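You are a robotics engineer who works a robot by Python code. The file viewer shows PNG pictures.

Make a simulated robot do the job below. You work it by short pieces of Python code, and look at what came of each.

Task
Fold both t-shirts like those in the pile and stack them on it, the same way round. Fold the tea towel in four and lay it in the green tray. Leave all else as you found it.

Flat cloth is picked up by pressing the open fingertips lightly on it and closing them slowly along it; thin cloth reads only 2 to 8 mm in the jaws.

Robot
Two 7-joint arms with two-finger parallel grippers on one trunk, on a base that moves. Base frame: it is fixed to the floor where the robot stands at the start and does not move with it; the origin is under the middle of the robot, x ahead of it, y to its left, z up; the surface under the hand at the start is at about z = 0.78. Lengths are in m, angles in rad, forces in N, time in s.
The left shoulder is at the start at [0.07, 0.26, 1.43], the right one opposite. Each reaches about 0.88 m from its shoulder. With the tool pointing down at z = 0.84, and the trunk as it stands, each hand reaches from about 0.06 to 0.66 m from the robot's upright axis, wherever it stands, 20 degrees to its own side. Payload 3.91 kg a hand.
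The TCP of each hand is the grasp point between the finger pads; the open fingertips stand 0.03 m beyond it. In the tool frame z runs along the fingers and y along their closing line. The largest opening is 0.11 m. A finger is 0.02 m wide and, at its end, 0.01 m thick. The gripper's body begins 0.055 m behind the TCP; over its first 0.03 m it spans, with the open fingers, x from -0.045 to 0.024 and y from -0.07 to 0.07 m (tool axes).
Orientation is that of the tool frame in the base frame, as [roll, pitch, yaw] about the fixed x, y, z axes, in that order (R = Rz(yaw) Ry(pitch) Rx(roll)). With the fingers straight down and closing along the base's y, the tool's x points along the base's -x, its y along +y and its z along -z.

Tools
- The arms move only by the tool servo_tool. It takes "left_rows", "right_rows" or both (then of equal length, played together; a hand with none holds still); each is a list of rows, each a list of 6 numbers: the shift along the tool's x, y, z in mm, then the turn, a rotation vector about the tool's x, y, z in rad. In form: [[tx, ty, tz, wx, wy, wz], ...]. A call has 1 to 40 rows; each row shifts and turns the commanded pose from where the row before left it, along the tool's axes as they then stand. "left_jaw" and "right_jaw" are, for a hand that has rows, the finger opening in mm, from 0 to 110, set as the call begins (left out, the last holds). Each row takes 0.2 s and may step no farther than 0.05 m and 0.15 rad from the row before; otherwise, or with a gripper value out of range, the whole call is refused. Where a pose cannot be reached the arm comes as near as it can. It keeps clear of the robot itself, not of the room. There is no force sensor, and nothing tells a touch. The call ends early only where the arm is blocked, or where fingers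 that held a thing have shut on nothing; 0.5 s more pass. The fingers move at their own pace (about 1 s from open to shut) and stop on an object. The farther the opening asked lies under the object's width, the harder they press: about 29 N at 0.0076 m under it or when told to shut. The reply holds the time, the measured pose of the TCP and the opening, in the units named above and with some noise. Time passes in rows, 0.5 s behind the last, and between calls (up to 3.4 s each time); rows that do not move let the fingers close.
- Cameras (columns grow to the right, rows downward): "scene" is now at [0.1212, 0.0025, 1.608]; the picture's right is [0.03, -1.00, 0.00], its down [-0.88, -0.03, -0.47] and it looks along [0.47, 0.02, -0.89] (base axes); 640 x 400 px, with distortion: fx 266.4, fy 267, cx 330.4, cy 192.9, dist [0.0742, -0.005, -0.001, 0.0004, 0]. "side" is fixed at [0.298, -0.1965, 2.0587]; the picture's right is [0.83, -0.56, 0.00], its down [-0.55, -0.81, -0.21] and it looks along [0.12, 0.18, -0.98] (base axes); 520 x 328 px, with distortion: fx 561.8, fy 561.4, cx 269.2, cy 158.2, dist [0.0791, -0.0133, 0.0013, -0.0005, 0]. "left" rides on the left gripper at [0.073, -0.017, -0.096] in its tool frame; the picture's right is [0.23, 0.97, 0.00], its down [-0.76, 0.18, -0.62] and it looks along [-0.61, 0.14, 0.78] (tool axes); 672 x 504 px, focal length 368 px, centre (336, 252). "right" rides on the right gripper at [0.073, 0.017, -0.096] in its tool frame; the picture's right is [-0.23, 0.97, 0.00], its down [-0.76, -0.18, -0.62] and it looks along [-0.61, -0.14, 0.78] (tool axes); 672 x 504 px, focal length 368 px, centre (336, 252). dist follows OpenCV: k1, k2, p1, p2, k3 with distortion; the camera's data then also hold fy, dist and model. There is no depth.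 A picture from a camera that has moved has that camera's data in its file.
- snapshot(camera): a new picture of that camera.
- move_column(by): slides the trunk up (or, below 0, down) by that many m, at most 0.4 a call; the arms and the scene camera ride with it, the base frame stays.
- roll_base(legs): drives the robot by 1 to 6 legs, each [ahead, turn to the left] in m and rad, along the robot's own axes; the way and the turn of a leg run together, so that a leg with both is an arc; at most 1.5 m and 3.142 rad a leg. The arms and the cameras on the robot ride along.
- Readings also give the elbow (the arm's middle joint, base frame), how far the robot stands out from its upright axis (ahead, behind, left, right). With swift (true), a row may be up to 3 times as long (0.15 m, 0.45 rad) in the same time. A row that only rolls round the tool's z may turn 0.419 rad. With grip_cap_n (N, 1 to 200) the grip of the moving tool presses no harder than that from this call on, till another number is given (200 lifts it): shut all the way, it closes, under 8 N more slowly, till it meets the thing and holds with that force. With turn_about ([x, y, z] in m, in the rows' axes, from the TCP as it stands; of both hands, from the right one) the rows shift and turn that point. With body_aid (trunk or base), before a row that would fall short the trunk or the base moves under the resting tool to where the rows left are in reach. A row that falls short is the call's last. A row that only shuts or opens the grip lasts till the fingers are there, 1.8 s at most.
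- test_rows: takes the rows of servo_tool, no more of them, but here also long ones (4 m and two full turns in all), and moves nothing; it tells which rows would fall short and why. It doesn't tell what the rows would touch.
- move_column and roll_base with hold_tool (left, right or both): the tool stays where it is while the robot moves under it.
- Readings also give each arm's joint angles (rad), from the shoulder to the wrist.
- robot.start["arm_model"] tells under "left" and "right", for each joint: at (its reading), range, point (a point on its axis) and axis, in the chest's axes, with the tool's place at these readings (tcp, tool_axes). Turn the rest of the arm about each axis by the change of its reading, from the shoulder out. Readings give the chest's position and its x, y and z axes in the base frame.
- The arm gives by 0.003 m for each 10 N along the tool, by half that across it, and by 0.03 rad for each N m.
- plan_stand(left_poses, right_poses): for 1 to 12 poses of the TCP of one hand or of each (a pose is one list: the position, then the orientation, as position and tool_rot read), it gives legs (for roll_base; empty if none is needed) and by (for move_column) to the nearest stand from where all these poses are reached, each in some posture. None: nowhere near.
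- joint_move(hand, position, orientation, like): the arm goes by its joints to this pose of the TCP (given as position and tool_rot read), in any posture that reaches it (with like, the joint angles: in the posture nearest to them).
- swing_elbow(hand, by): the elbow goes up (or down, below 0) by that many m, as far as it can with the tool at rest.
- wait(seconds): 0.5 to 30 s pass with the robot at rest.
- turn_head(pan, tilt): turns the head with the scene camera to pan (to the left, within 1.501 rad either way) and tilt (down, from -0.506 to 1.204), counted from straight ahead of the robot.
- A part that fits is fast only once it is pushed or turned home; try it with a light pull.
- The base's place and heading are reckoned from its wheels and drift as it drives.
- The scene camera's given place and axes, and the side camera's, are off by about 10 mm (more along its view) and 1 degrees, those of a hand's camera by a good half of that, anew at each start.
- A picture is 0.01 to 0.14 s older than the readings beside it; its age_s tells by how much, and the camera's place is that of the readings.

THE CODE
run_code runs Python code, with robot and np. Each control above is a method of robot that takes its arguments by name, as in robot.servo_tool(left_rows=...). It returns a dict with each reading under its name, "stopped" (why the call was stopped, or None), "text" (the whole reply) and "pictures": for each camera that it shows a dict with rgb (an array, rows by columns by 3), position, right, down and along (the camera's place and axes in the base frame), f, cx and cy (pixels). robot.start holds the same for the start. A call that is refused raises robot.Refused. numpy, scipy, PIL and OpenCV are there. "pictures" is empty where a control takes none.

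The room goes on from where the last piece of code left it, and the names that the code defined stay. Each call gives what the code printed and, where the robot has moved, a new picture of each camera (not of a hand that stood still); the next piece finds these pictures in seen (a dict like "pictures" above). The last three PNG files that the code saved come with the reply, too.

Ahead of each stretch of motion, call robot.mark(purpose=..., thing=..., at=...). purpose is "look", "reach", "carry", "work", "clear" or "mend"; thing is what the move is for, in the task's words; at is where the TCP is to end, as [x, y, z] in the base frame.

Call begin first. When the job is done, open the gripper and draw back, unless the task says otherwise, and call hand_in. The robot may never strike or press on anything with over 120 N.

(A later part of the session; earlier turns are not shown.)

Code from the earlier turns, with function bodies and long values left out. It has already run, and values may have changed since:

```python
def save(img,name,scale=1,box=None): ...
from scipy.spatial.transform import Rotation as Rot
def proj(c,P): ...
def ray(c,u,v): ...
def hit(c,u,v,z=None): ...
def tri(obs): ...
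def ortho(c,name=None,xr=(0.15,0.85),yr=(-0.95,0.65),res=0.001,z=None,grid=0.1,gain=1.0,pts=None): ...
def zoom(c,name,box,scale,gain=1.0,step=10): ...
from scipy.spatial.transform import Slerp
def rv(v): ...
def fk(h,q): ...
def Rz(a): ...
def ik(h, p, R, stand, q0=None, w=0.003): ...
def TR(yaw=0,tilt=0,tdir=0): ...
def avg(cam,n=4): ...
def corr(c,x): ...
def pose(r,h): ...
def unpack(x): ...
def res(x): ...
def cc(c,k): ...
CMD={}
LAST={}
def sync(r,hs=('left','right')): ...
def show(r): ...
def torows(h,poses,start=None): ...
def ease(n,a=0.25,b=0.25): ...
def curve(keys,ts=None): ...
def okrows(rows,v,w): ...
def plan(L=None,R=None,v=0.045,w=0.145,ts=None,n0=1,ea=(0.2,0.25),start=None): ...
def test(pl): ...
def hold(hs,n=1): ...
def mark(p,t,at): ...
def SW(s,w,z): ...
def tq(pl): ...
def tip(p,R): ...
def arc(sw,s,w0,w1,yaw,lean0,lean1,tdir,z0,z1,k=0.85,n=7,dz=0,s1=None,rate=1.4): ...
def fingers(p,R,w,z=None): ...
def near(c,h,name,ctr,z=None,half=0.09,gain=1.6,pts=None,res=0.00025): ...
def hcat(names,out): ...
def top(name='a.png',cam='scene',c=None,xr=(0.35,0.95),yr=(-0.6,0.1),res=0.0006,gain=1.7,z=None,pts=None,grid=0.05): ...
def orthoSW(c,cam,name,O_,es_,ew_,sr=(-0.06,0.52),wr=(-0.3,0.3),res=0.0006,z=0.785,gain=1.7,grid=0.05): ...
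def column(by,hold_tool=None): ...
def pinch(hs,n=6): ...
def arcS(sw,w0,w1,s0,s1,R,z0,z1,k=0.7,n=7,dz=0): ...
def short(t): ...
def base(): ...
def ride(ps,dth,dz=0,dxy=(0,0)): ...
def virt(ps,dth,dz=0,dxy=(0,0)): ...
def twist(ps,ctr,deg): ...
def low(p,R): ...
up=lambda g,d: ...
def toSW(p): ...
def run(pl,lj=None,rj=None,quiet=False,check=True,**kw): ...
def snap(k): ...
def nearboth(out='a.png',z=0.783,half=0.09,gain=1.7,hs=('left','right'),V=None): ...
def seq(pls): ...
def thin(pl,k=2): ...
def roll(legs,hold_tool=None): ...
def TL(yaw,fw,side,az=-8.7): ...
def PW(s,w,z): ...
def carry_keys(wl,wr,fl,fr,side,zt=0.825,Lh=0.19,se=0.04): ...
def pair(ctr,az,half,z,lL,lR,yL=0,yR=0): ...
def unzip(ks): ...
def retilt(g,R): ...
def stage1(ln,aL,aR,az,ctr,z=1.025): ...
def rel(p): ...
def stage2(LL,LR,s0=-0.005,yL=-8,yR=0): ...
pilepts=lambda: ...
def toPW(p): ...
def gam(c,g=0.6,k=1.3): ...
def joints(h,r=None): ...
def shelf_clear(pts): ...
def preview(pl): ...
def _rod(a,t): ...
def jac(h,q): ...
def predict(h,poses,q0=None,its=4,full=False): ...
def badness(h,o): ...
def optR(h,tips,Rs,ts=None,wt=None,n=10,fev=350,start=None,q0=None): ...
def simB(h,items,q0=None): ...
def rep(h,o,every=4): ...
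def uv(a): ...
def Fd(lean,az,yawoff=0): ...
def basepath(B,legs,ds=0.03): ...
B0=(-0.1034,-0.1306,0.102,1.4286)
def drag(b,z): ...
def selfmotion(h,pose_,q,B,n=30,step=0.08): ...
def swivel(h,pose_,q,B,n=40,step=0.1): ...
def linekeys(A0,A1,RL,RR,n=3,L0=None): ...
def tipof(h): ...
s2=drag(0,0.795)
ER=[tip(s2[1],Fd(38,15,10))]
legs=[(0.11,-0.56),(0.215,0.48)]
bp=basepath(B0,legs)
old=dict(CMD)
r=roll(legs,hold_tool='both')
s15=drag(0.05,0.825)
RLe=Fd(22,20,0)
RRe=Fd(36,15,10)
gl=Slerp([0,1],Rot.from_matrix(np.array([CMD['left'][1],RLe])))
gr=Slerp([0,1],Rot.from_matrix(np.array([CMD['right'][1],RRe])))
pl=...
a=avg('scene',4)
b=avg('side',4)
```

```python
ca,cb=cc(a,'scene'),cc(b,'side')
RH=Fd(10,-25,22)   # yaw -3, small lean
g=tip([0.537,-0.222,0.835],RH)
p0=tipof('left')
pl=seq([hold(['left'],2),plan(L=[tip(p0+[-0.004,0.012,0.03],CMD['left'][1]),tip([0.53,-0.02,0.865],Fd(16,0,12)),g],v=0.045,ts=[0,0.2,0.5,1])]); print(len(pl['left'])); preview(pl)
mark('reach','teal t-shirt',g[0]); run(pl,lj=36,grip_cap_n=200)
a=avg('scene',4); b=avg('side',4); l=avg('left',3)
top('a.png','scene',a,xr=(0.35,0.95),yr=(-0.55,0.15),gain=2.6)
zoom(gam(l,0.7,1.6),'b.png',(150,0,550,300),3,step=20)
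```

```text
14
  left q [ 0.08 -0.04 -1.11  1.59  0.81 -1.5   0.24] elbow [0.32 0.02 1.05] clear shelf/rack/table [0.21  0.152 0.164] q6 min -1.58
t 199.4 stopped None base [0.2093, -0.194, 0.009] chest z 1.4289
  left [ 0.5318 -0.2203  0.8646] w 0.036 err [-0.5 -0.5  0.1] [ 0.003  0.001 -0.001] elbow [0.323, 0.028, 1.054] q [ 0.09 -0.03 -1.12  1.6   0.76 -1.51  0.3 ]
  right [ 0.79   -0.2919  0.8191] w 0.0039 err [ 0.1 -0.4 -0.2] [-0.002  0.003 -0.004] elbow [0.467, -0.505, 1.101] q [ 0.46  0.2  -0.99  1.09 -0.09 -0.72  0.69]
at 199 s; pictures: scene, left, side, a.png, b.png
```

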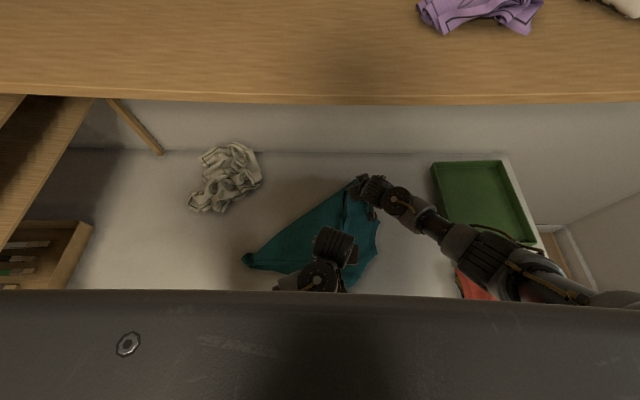

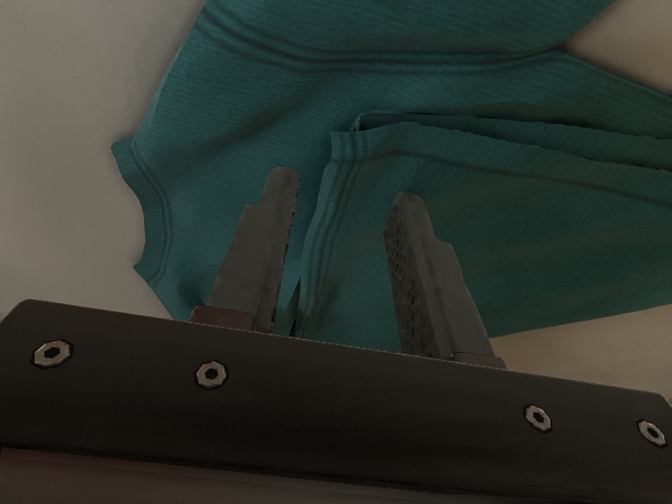

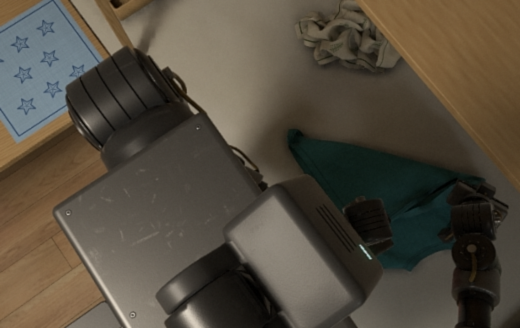

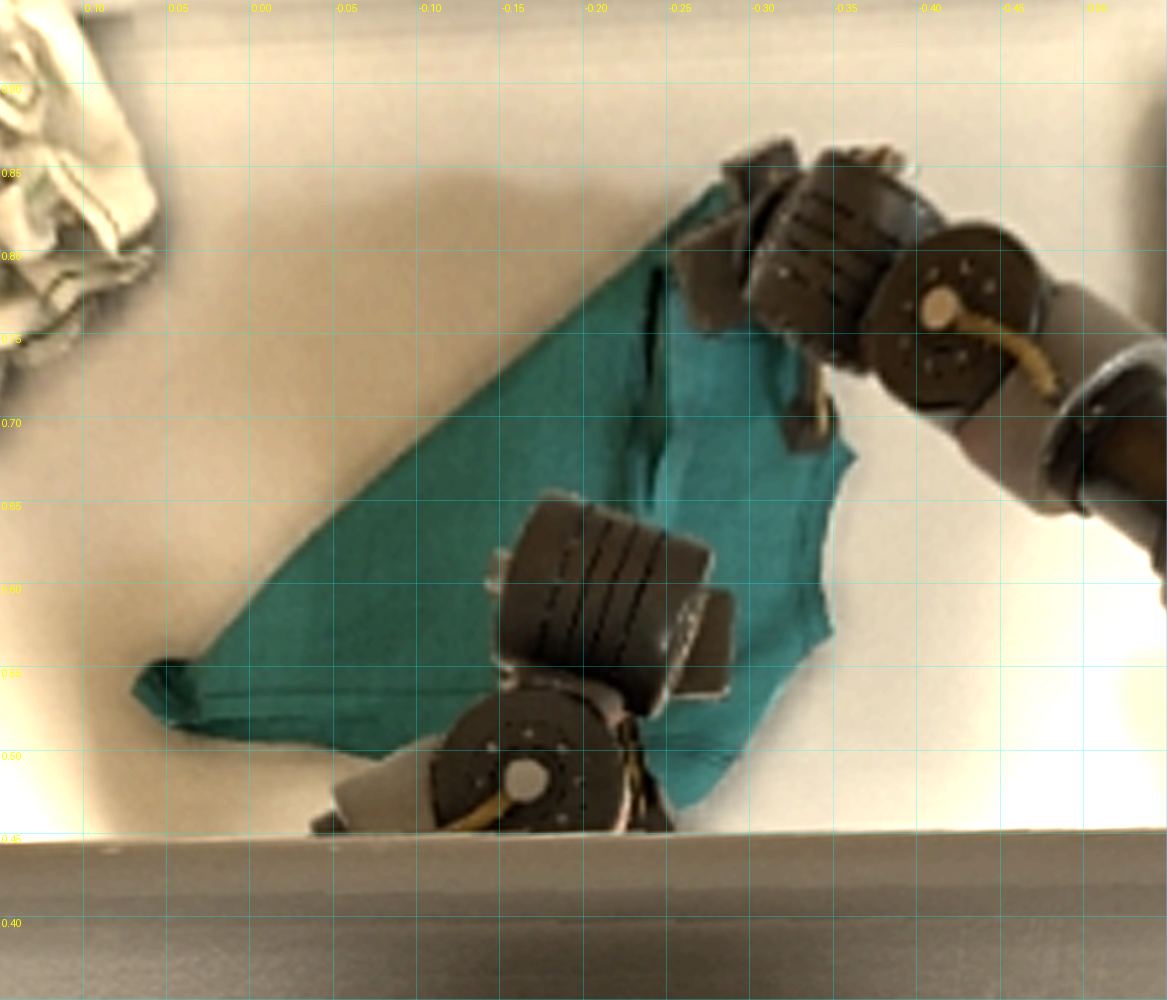

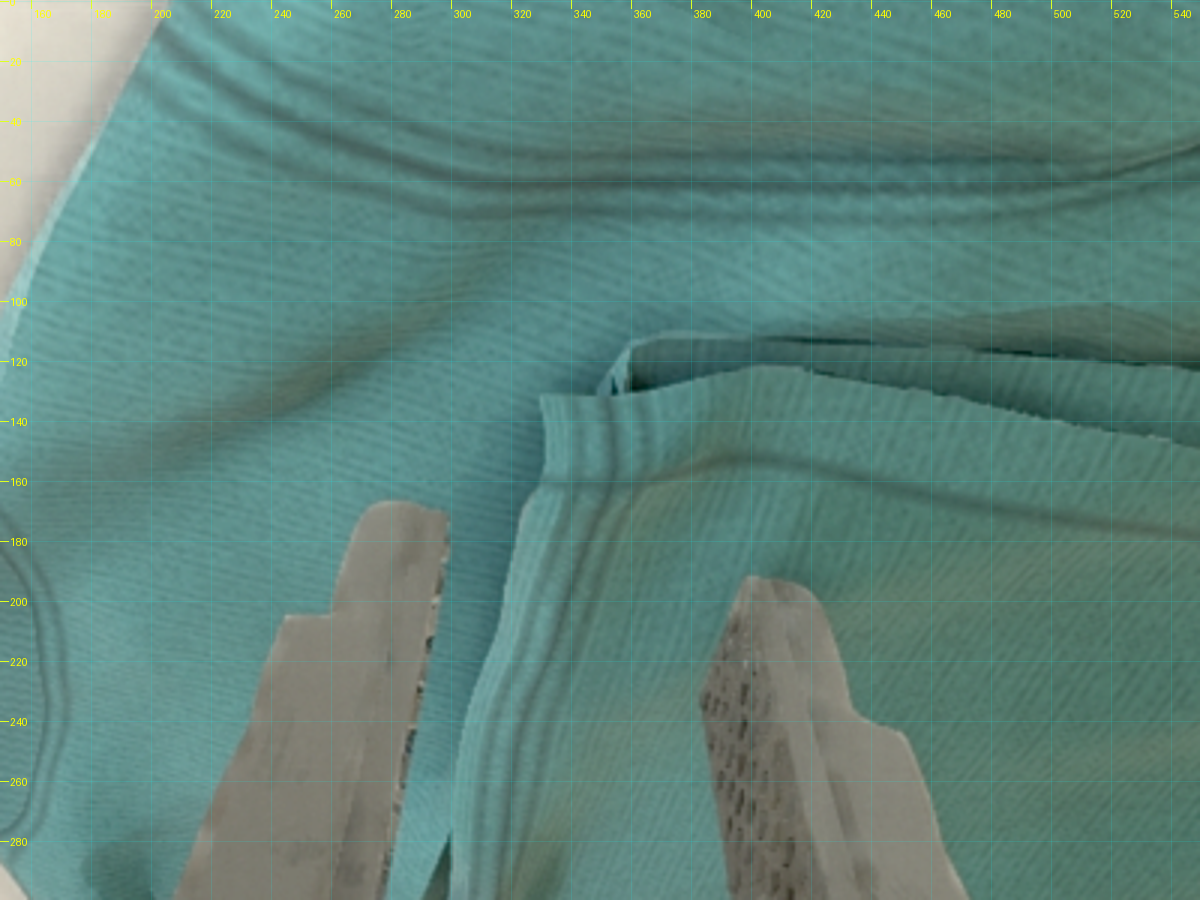

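```python
cl_=cc(l,'left')
for z in (0.785,0.79,0.795,0.80,0.805): print(z,np.round(hit(cl_,330,131,z),4),np.round(hit(cl_,360,113,z),4),np.round(hit(cl_,322,170,z),4),np.round(hit(cl_,302,250,z),4))
u0=proj(ca,[0.525,-0.228,0.785]); print(u0)
zoom(gam(ca,0.7,2.0),'a.png',(int(u0[0])-25,int(u0[1])-25,int(u0[0])+25,int(u0[1])+15),20,step=5)
near(l,'left','b.png',[0.53,-0.225],z=0.792,half=0.07,gain=2.6,pts=fingers(*CMD['left'],0.036),res=0.00016)
print('armpit',hit(cl_,562,49,0.784),'collar tips',hit(cl_,112,146,0.786),hit(cl_,133,267,0.786))
```

```text
0.785 [ 0.5363 -0.2336  0.785 ] [ 0.5246 -0.2216  0.785 ] [ 0.5589 -0.2343  0.785 ] [ 0.6225 -0.2386  0.785 ]
0.79 [ 0.5335 -0.2335  0.79  ] [ 0.5221 -0.2218  0.79  ] [ 0.5554 -0.2342  0.79  ] [ 0.617  -0.2383  0.79  ]
0.795 [ 0.5307 -0.2334  0.795 ] [ 0.5197 -0.2221  0.795 ] [ 0.5519 -0.2341  0.795 ] [ 0.6115 -0.238   0.795 ]
0.8 [ 0.5279 -0.2333  0.8   ] [ 0.5173 -0.2224  0.8   ] [ 0.5484 -0.2339  0.8   ] [ 0.606  -0.2378  0.8   ]
0.805 [ 0.5251 -0.2332  0.805 ] [ 0.5148 -0.2226  0.805 ] [ 0.5449 -0.2338  0.805 ] [ 0.6006 -0.2375  0.805 ]
[338.1662 265.6941]
armpit [ 0.4834 -0.1509  0.784 ] collar tips [ 0.5691 -0.3443  0.786 ] [ 0.6725 -0.3577  0.786 ]
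at 199 s; pictures: a.png, b.png
```

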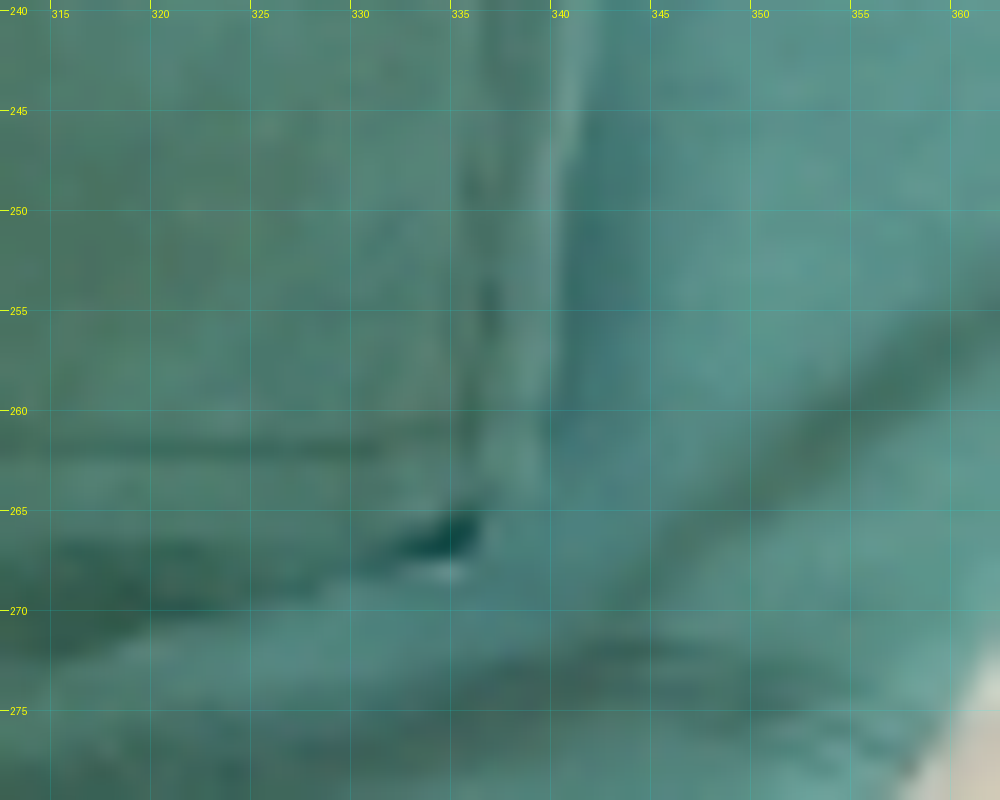

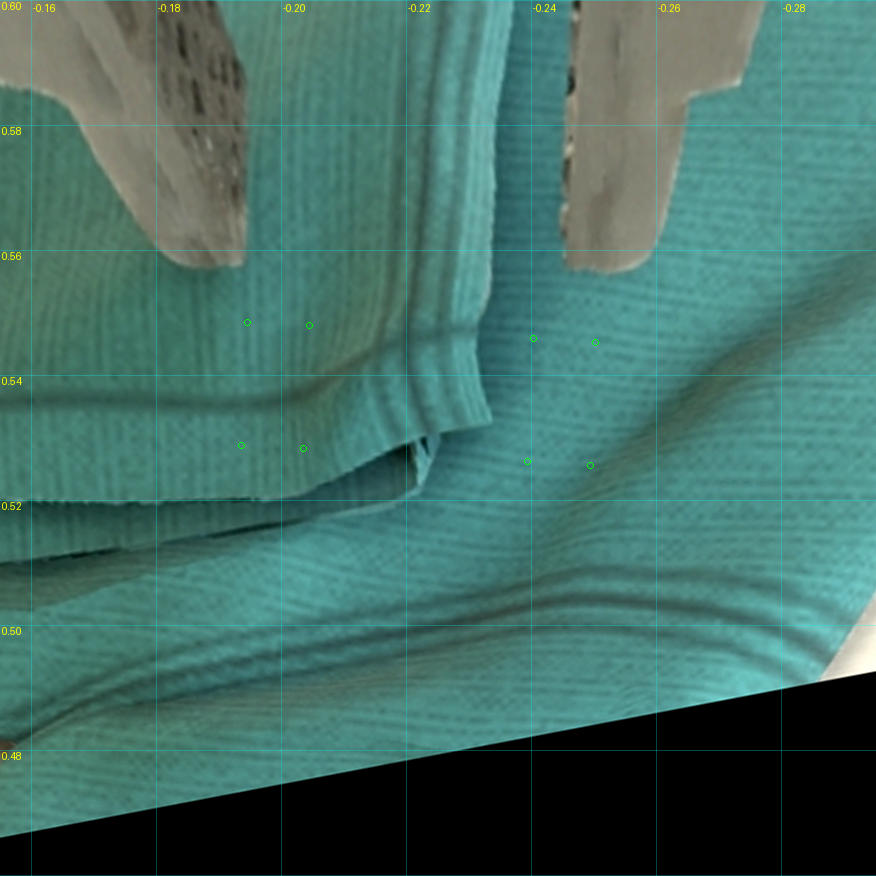

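```python
print(tri([(cl_,330,131),(ca,339.5,264.5)]))
RH2=Fd(8,0,-2)
g=tip([0.545,-0.2215,0.7895],RH2)
mark('reach','teal t-shirt',g[0]); pl=plan(L=[g],v=0.02); preview(pl); run(pl,quiet=True)
pinch(['left'])
g2=tip([0.562,-0.205,0.84],Fd(8,0,-8))
mark('work','teal t-shirt',g2[0]); run(plan(L=[g2],v=0.025))
l=snap('left'); zoom(gam(l,0.7,1.6),'b.png',(0,0,672,340),2,step=0)
```

```text
(array([ 0.5232, -0.2321,  0.8083]), [0.0010251815746824978, 0.0010251815746825732])
  left q [ 0.07 -0.11 -1.02  1.38  0.7  -1.39  0.29] elbow [ 0.32 -0.    1.06] clear shelf/rack/table [0.237 0.28  0.171] q6 min -1.47
slow [0.0029]
t 204.3 stopped None base [0.2093, -0.194, 0.009] chest z 1.4289
  left [ 0.5414 -0.2218  0.8187] w 0.0026 err [ 0.6 -0.3 -0.5] [-0.003 -0.    -0.004] elbow [0.319, -0.003, 1.058] q [ 0.07 -0.11 -1.02  1.38  0.69 -1.38  0.29]
  right [ 0.79   -0.2919  0.8191] w 0.0039 err [ 0.1 -0.4 -0.2] [-0.002  0.003 -0.004] elbow [0.467, -0.505, 1.101] q [ 0.46  0.2  -0.99  1.09 -0.09 -0.72  0.69]
t 205.3 stopped None base [0.2093, -0.194, 0.009] chest z 1.4289
  left [ 0.5585 -0.2057  0.8699] w 0.0026 err [ 0.7 -0.7  0.2] [ 0.001 -0.003  0.004] elbow [0.353, 0.031, 1.059] q [ 0.17 -0.02 -1.12  1.56  0.72 -1.59  0.25]
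  right [ 0.7901 -0.2919  0.819 ] w 0.0039 err [ 0.2 -0.4 -0.3] [-0.002  0.003 -0.004] elbow [0.467, -0.505, 1.101] q [ 0.46  0.2  -0.99  1.09 -0.09 -0.72  0.69]
at 205 s; pictures: scene, left, side, b.png
```

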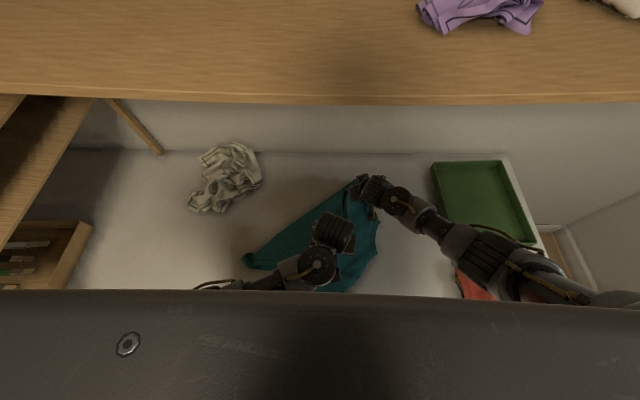

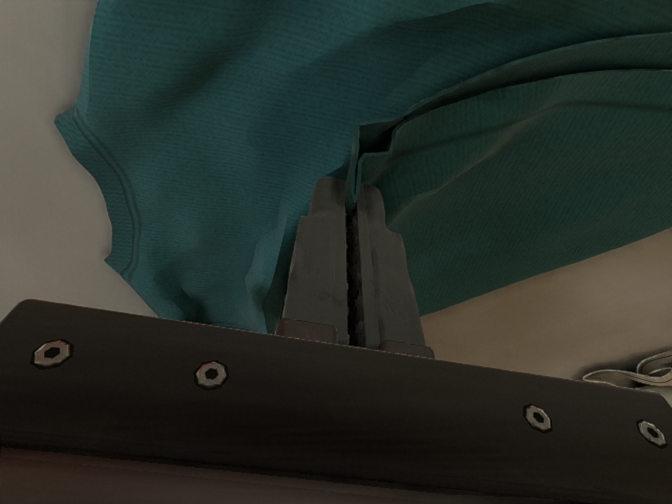

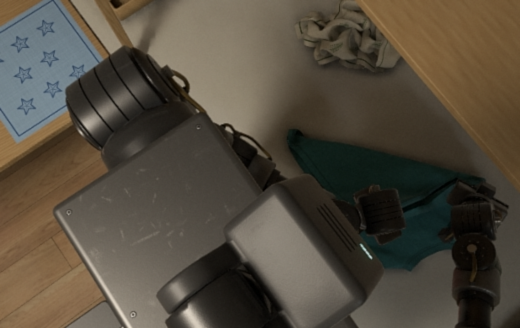

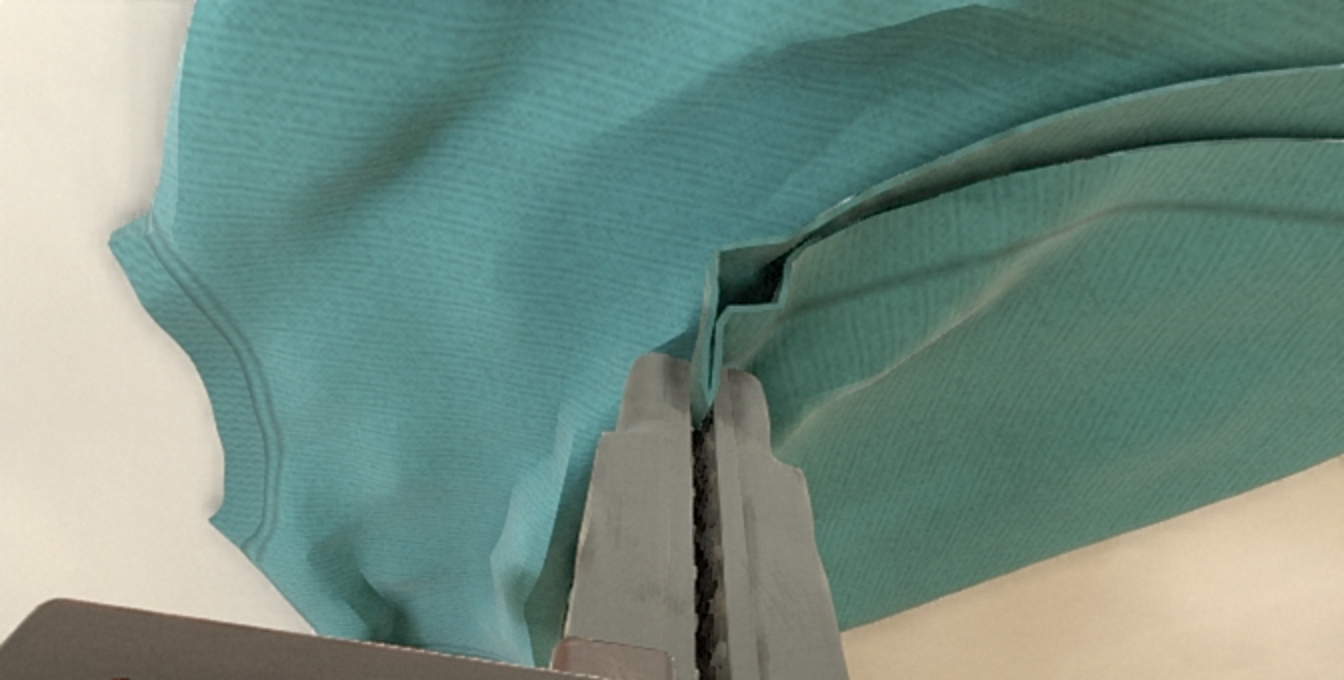

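```python
Ks=[tip([0.62,-0.15,0.905],TR(-28,18,-8)),tip([0.70,-0.07,0.925],TR(-55,25,-5)),tip([0.78,0.008,0.885],TR(-82,28,-3)),tip([0.824,0.052,0.825],TR(-97.4,30,-7.4))]
pl=plan(L=Ks,v=0.04,w=0.14); print(len(pl['left'])); preview(pl)
mark('work','teal t-shirt',Ks[-1][0]); run(pl)
a=avg('scene',4); b=avg('side',4)
top('a.png','scene',a,xr=(0.35,0.95),yr=(-0.5,0.2),gain=2.6)
top('b.png','side',b,xr=(0.35,0.95),yr=(-0.5,0.2),gain=2.6)
```

```text
15
  left q [ 0.3   0.14 -0.18  1.2  -0.27 -0.93 -1.27] elbow [0.42 0.11 1.08] clear shelf/rack/table [0.13  0.235 0.181] q6 min -1.66
t 208.8 stopped None base [0.2093, -0.194, 0.009] chest z 1.428
  left [0.8101 0.0527 0.8499] w 0.0026 err [ 1.  -1.2 -1.1] [-0.004 -0.001 -0.009] elbow [0.416, 0.111, 1.078] q [ 0.3   0.13 -0.17  1.2  -0.27 -0.92 -1.28]
  right [ 0.7901 -0.2907  0.8191] w 0.0041 err [ 0.2  0.8 -0.2] [-0.002  0.003  0.   ] elbow [0.467, -0.505, 1.1] q [ 0.46  0.21 -0.99  1.1  -0.09 -0.72  0.69]
at 209 s; pictures: scene, left, side, a.png, b.png
```

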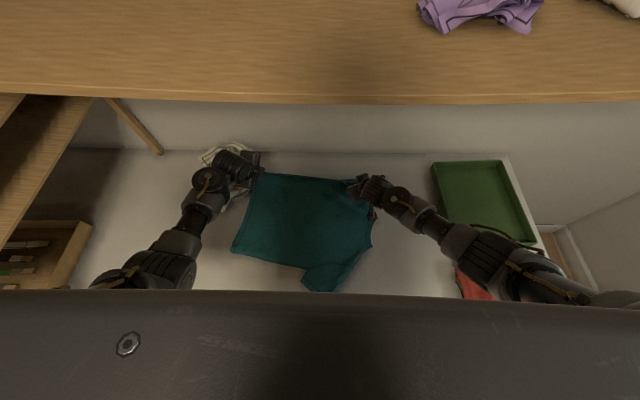

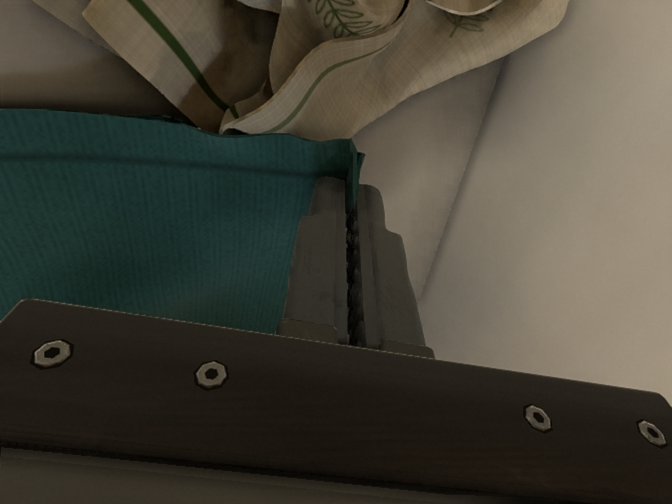

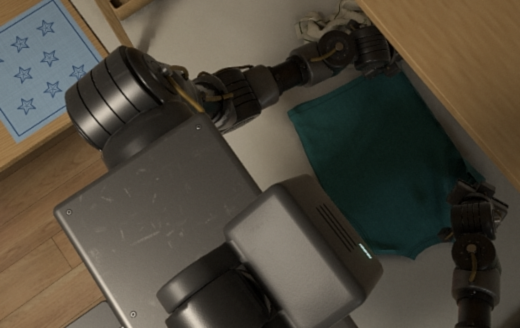

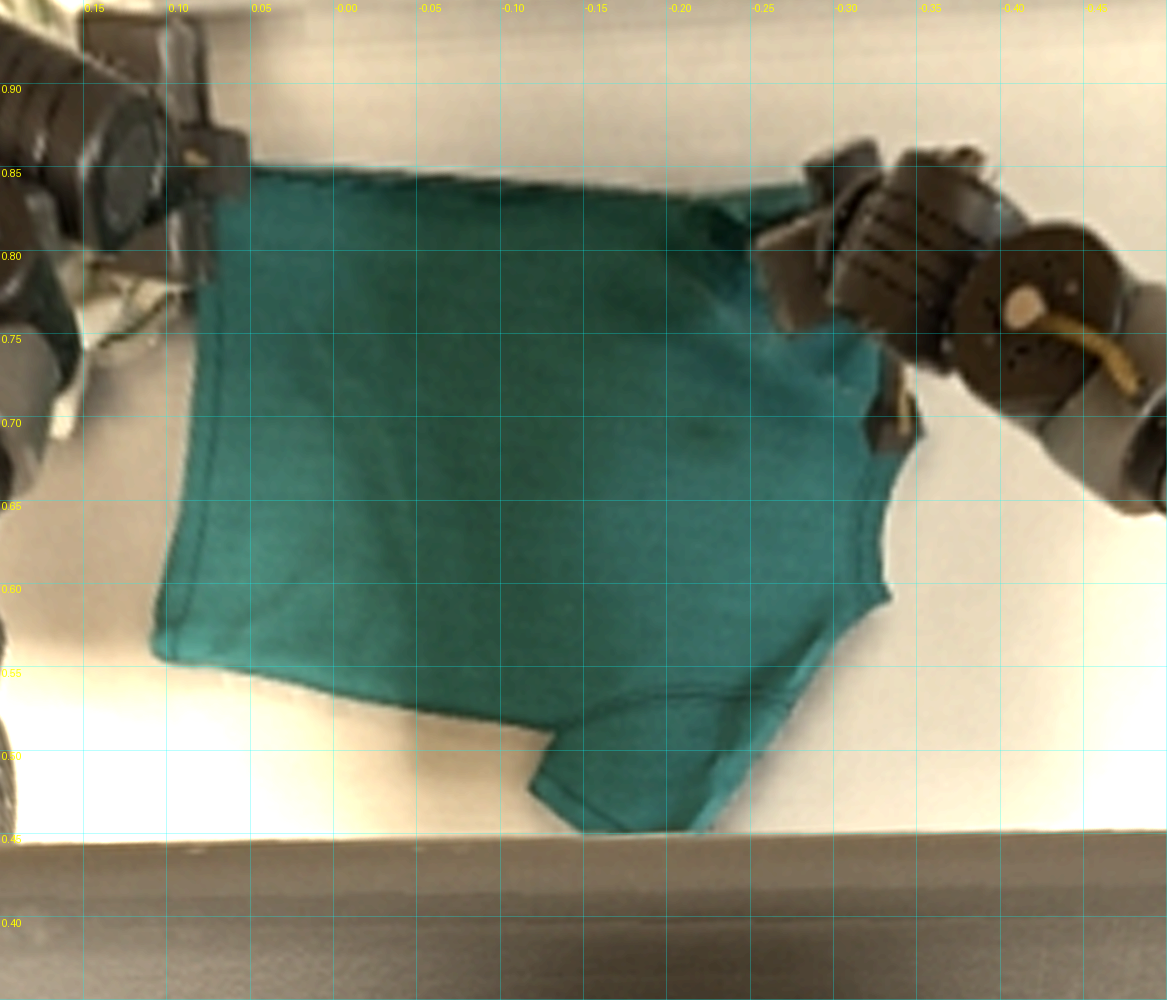

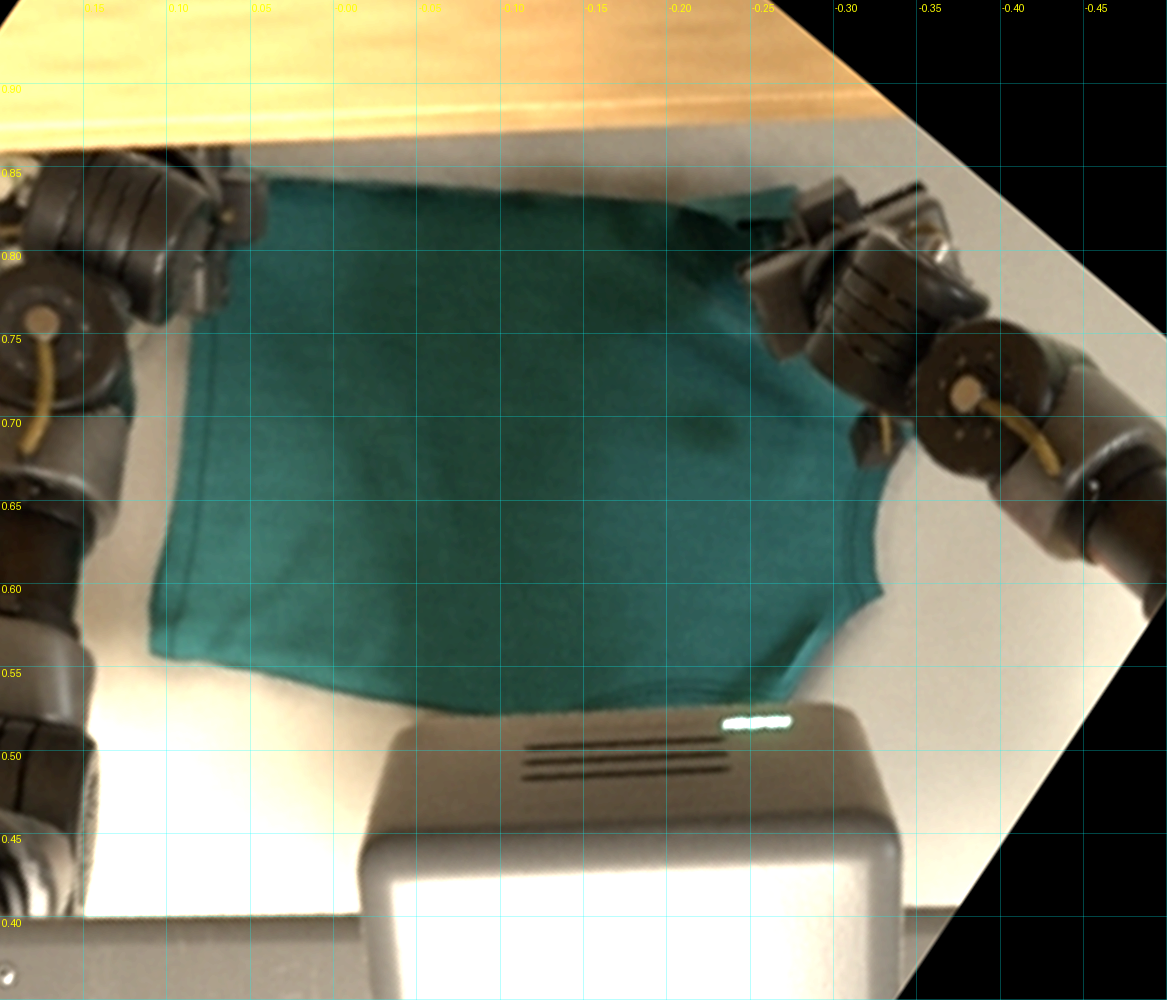

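```python
O=np.array([0.701,0.092]); es=uv(-98); ew=uv(-8)
print(toSW(tipof('left')),toSW(tipof('right')))
Ks=[tip(SW(0.335,0.178,0.825),TR(50,36,12)),tip(SW(0.305,0.195,0.845),TR(88,36,8))]
pl=plan(R=Ks,v=0.03,w=0.13); print(len(pl['right'])); preview(pl)
mark('work','teal t-shirt',Ks[-1][0]); run(pl)
a=avg('scene',4); b=avg('side',4)
top('a.png','scene',a,xr=(0.45,0.95),yr=(-0.45,0.15),gain=2.8,res=0.0005)
top('b.png','side',b,xr=(0.45,0.95),yr=(-0.45,0.15),gain=2.8,res=0.0005)
zoom(gam(snap('right'),0.7,1.7),'c.png',(0,0,672,380),2,step=0)
```

```text
[0.0225 0.1274] [0.3605 0.1576]
12
  right q [ 0.8   0.13 -1.43  1.01 -0.3  -0.8   0.15] elbow [ 0.56 -0.47  1.17] clear shelf/rack/table [0.088 0.625 0.14 ] q6 min -0.81
t 211.8 stopped None base [0.2093, -0.194, 0.009] chest z 1.428
  left [0.8099 0.0537 0.8506] w 0.0026 err [ 0.8 -0.2 -0.4] [-0.    -0.002 -0.002] elbow [0.416, 0.111, 1.078] q [ 0.3   0.13 -0.18  1.2  -0.26 -0.92 -1.28]
  right [ 0.8345 -0.2394  0.869 ] w 0.0037 err [ 0.3  0.2 -0.3] [0.001 0.001 0.   ] elbow [0.559, -0.472, 1.168] q [ 0.8   0.13 -1.43  1.   -0.3  -0.8   0.16]
at 212 s; pictures: scene, right, side, a.png, b.png, c.png
```

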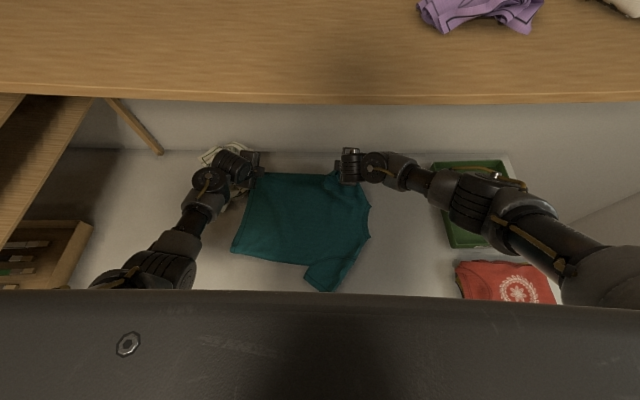

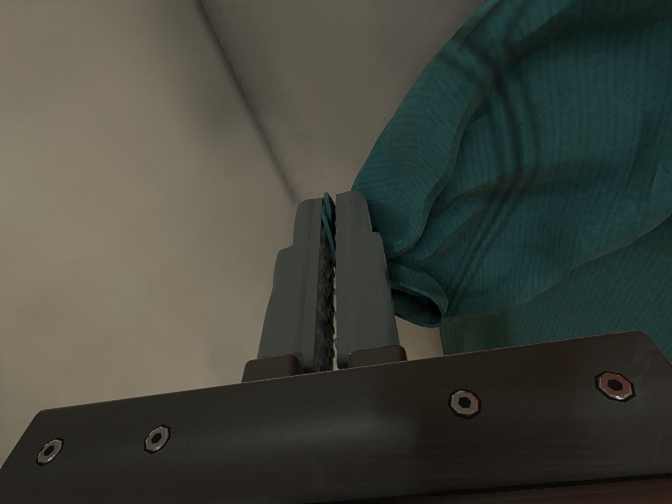

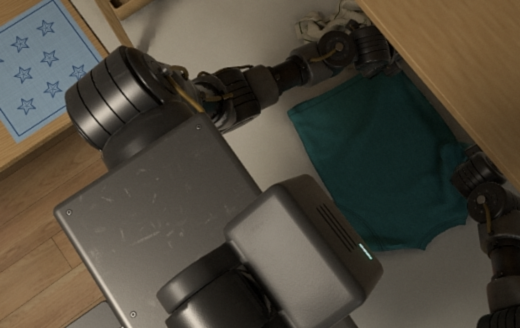

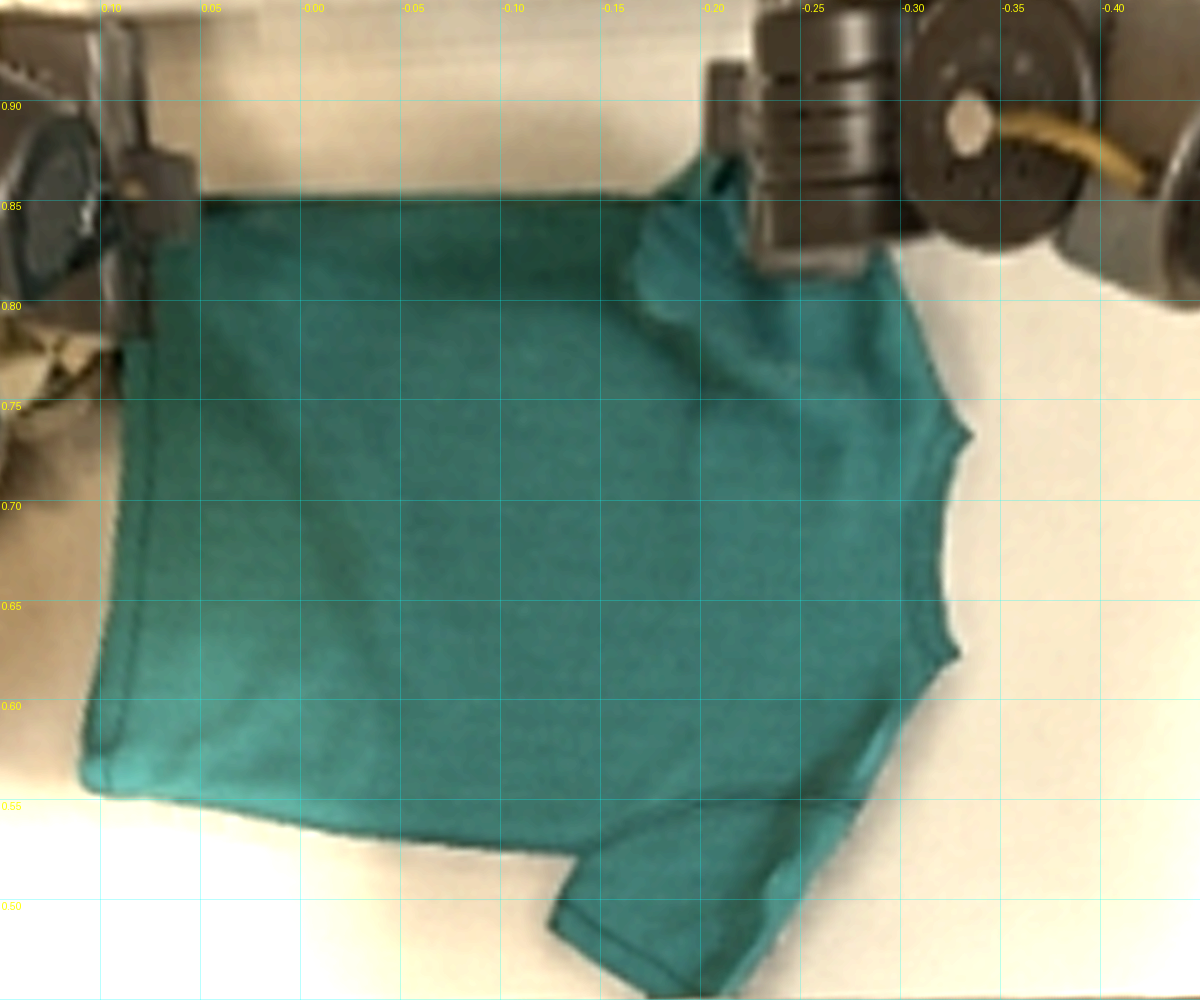

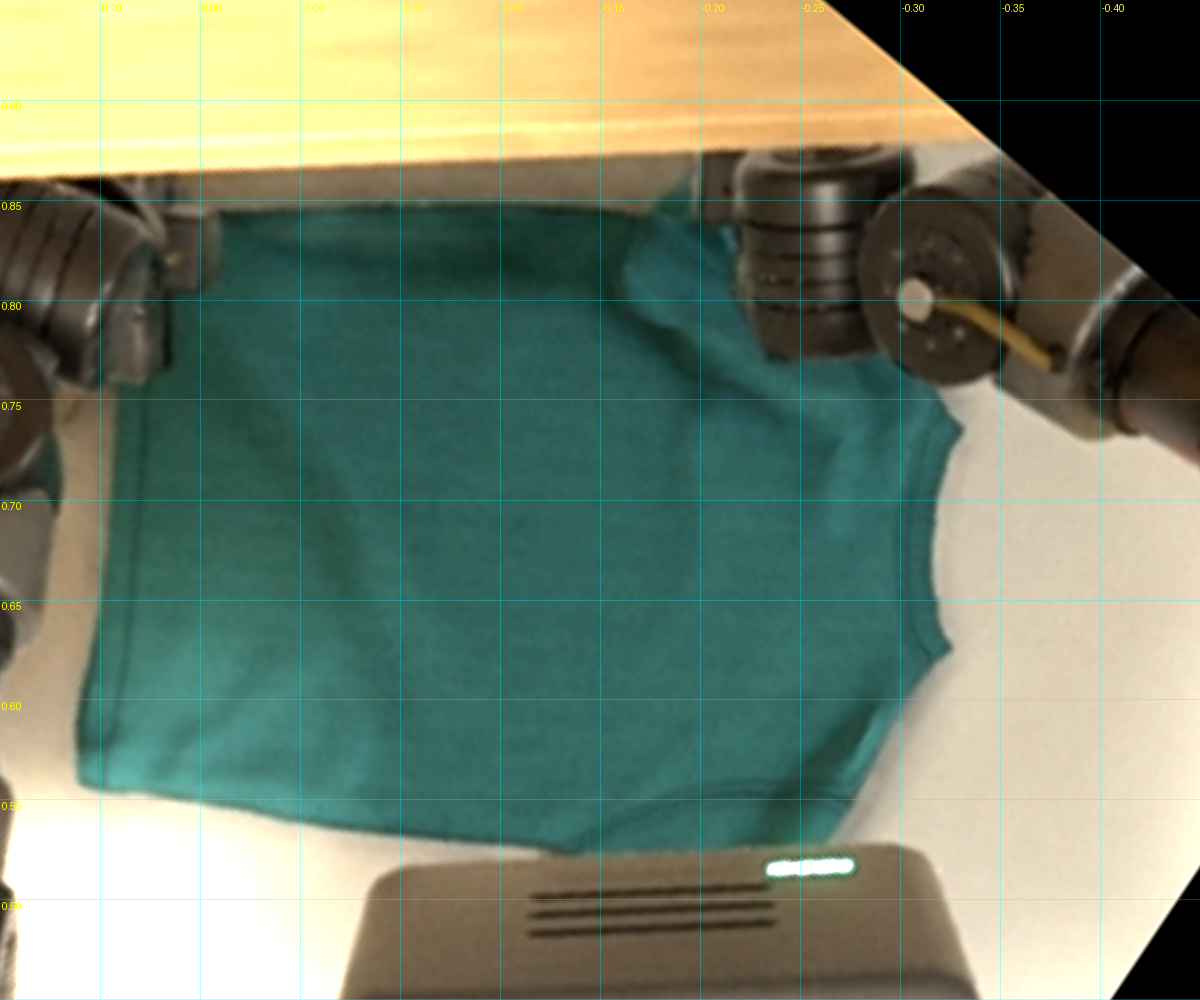

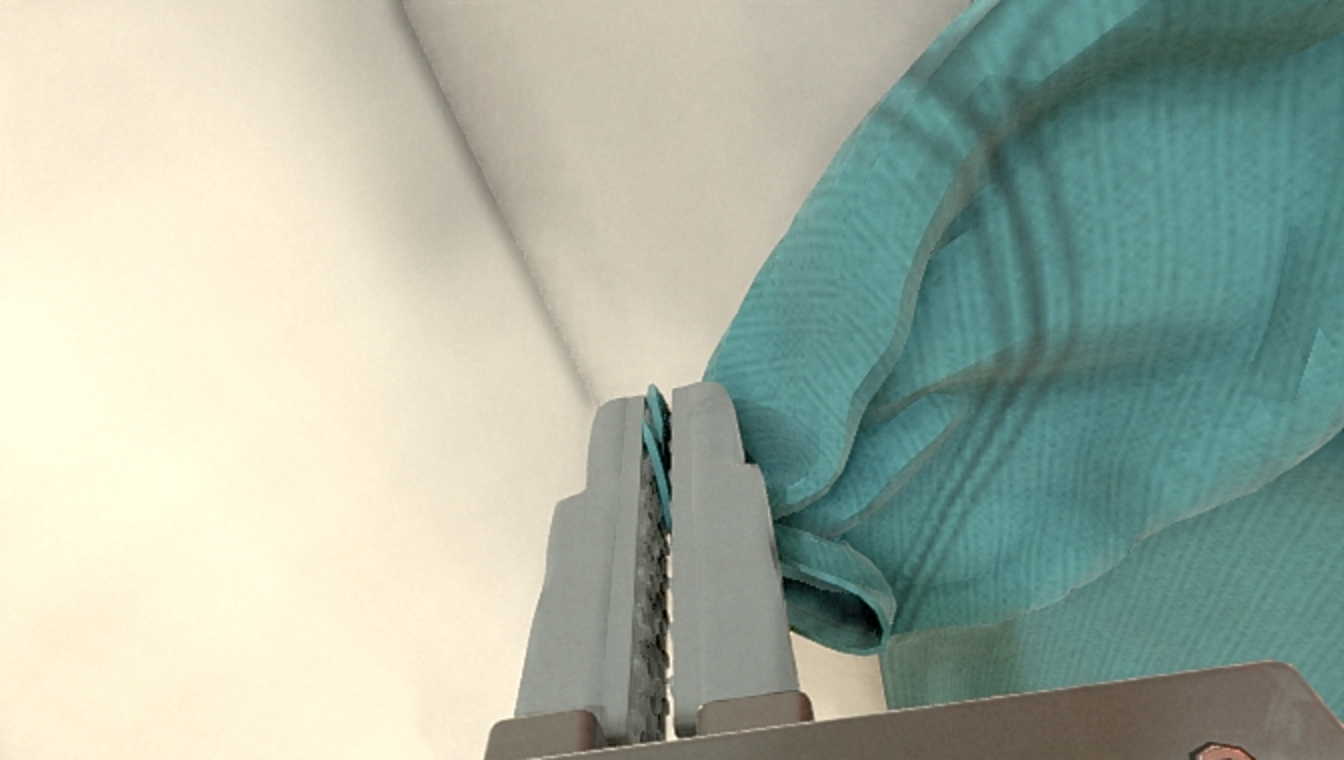

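```python
O=np.array([0.705,0.096]); es=uv(-93.7); ew=uv(-3.7)
print(toSW(tipof('left')),toSW(tipof('right')))
RLf=TR(-93.7,36,-3.7); RRf=TR(86.3,38,-3.7)
Lk=[tip(SW(0.032,0.105,0.832),TR(-96,32,-5)),tip(SW(0.032,0.078,0.832),RLf),tip(SW(0.032,0.048,0.818),RLf),tip(SW(0.032,0.028,0.797),RLf)]
Rk=[tip(SW(0.340,0.130,0.868),TR(87,37,3)),tip(SW(0.344,0.075,0.868),RRf),tip(SW(0.345,0.02,0.84),RRf),tip(SW(0.345,-0.012,0.799),RRf)]
pl=plan(L=Lk,R=Rk,v=0.025,ts=[0,0.22,0.48,0.75,1]); print(len(pl['left'])); preview(pl)
mark('work','teal t-shirt',Rk[-1][0]); run(pl)
a=avg('scene',4); b=avg('side',4)
orthoSW(a,'scene','a.png',O,es,ew,gain=2.8,res=0.0005,sr=(-0.08,0.5),wr=(-0.26,0.2))
orthoSW(b,'side','b.png',O,es,ew,gain=2.8,res=0.0005,sr=(-0.08,0.5),wr=(-0.26,0.2))
```

```text
[0.0362 0.1216] [0.323  0.1678]
13
  left q [ 0.    0.19 -0.24  1.46 -0.08 -0.79 -1.27] elbow [0.31 0.13 1.06] clear shelf/rack/table [0.2   0.215 0.142] q6 min -0.94
  right q [ 0.71  0.21 -1.89  1.42  0.01 -1.25  0.36] elbow [ 0.52 -0.5   1.14] clear shelf/rack/table [0.089 0.6   0.137] q6 min -1.28
t 215.0 stopped None base [0.2093, -0.194, 0.009] chest z 1.4285
  left [0.714  0.0632 0.8206] w 0.0026 err [ 0.7 -0.2 -0.7] [-0.002 -0.    -0.002] elbow [0.308, 0.129, 1.056] q [ 0.    0.19 -0.23  1.45 -0.08 -0.78 -1.28]
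  right [ 0.6526 -0.246   0.8231] w 0.0037 err [0.3 0.3 0.5] [-0.    -0.     0.003] elbow [0.523, -0.503, 1.138] q [ 0.71  0.21 -1.9   1.42  0.01 -1.25  0.37]
at 215 s; pictures: scene, right, left, side, a.png, b.png
```

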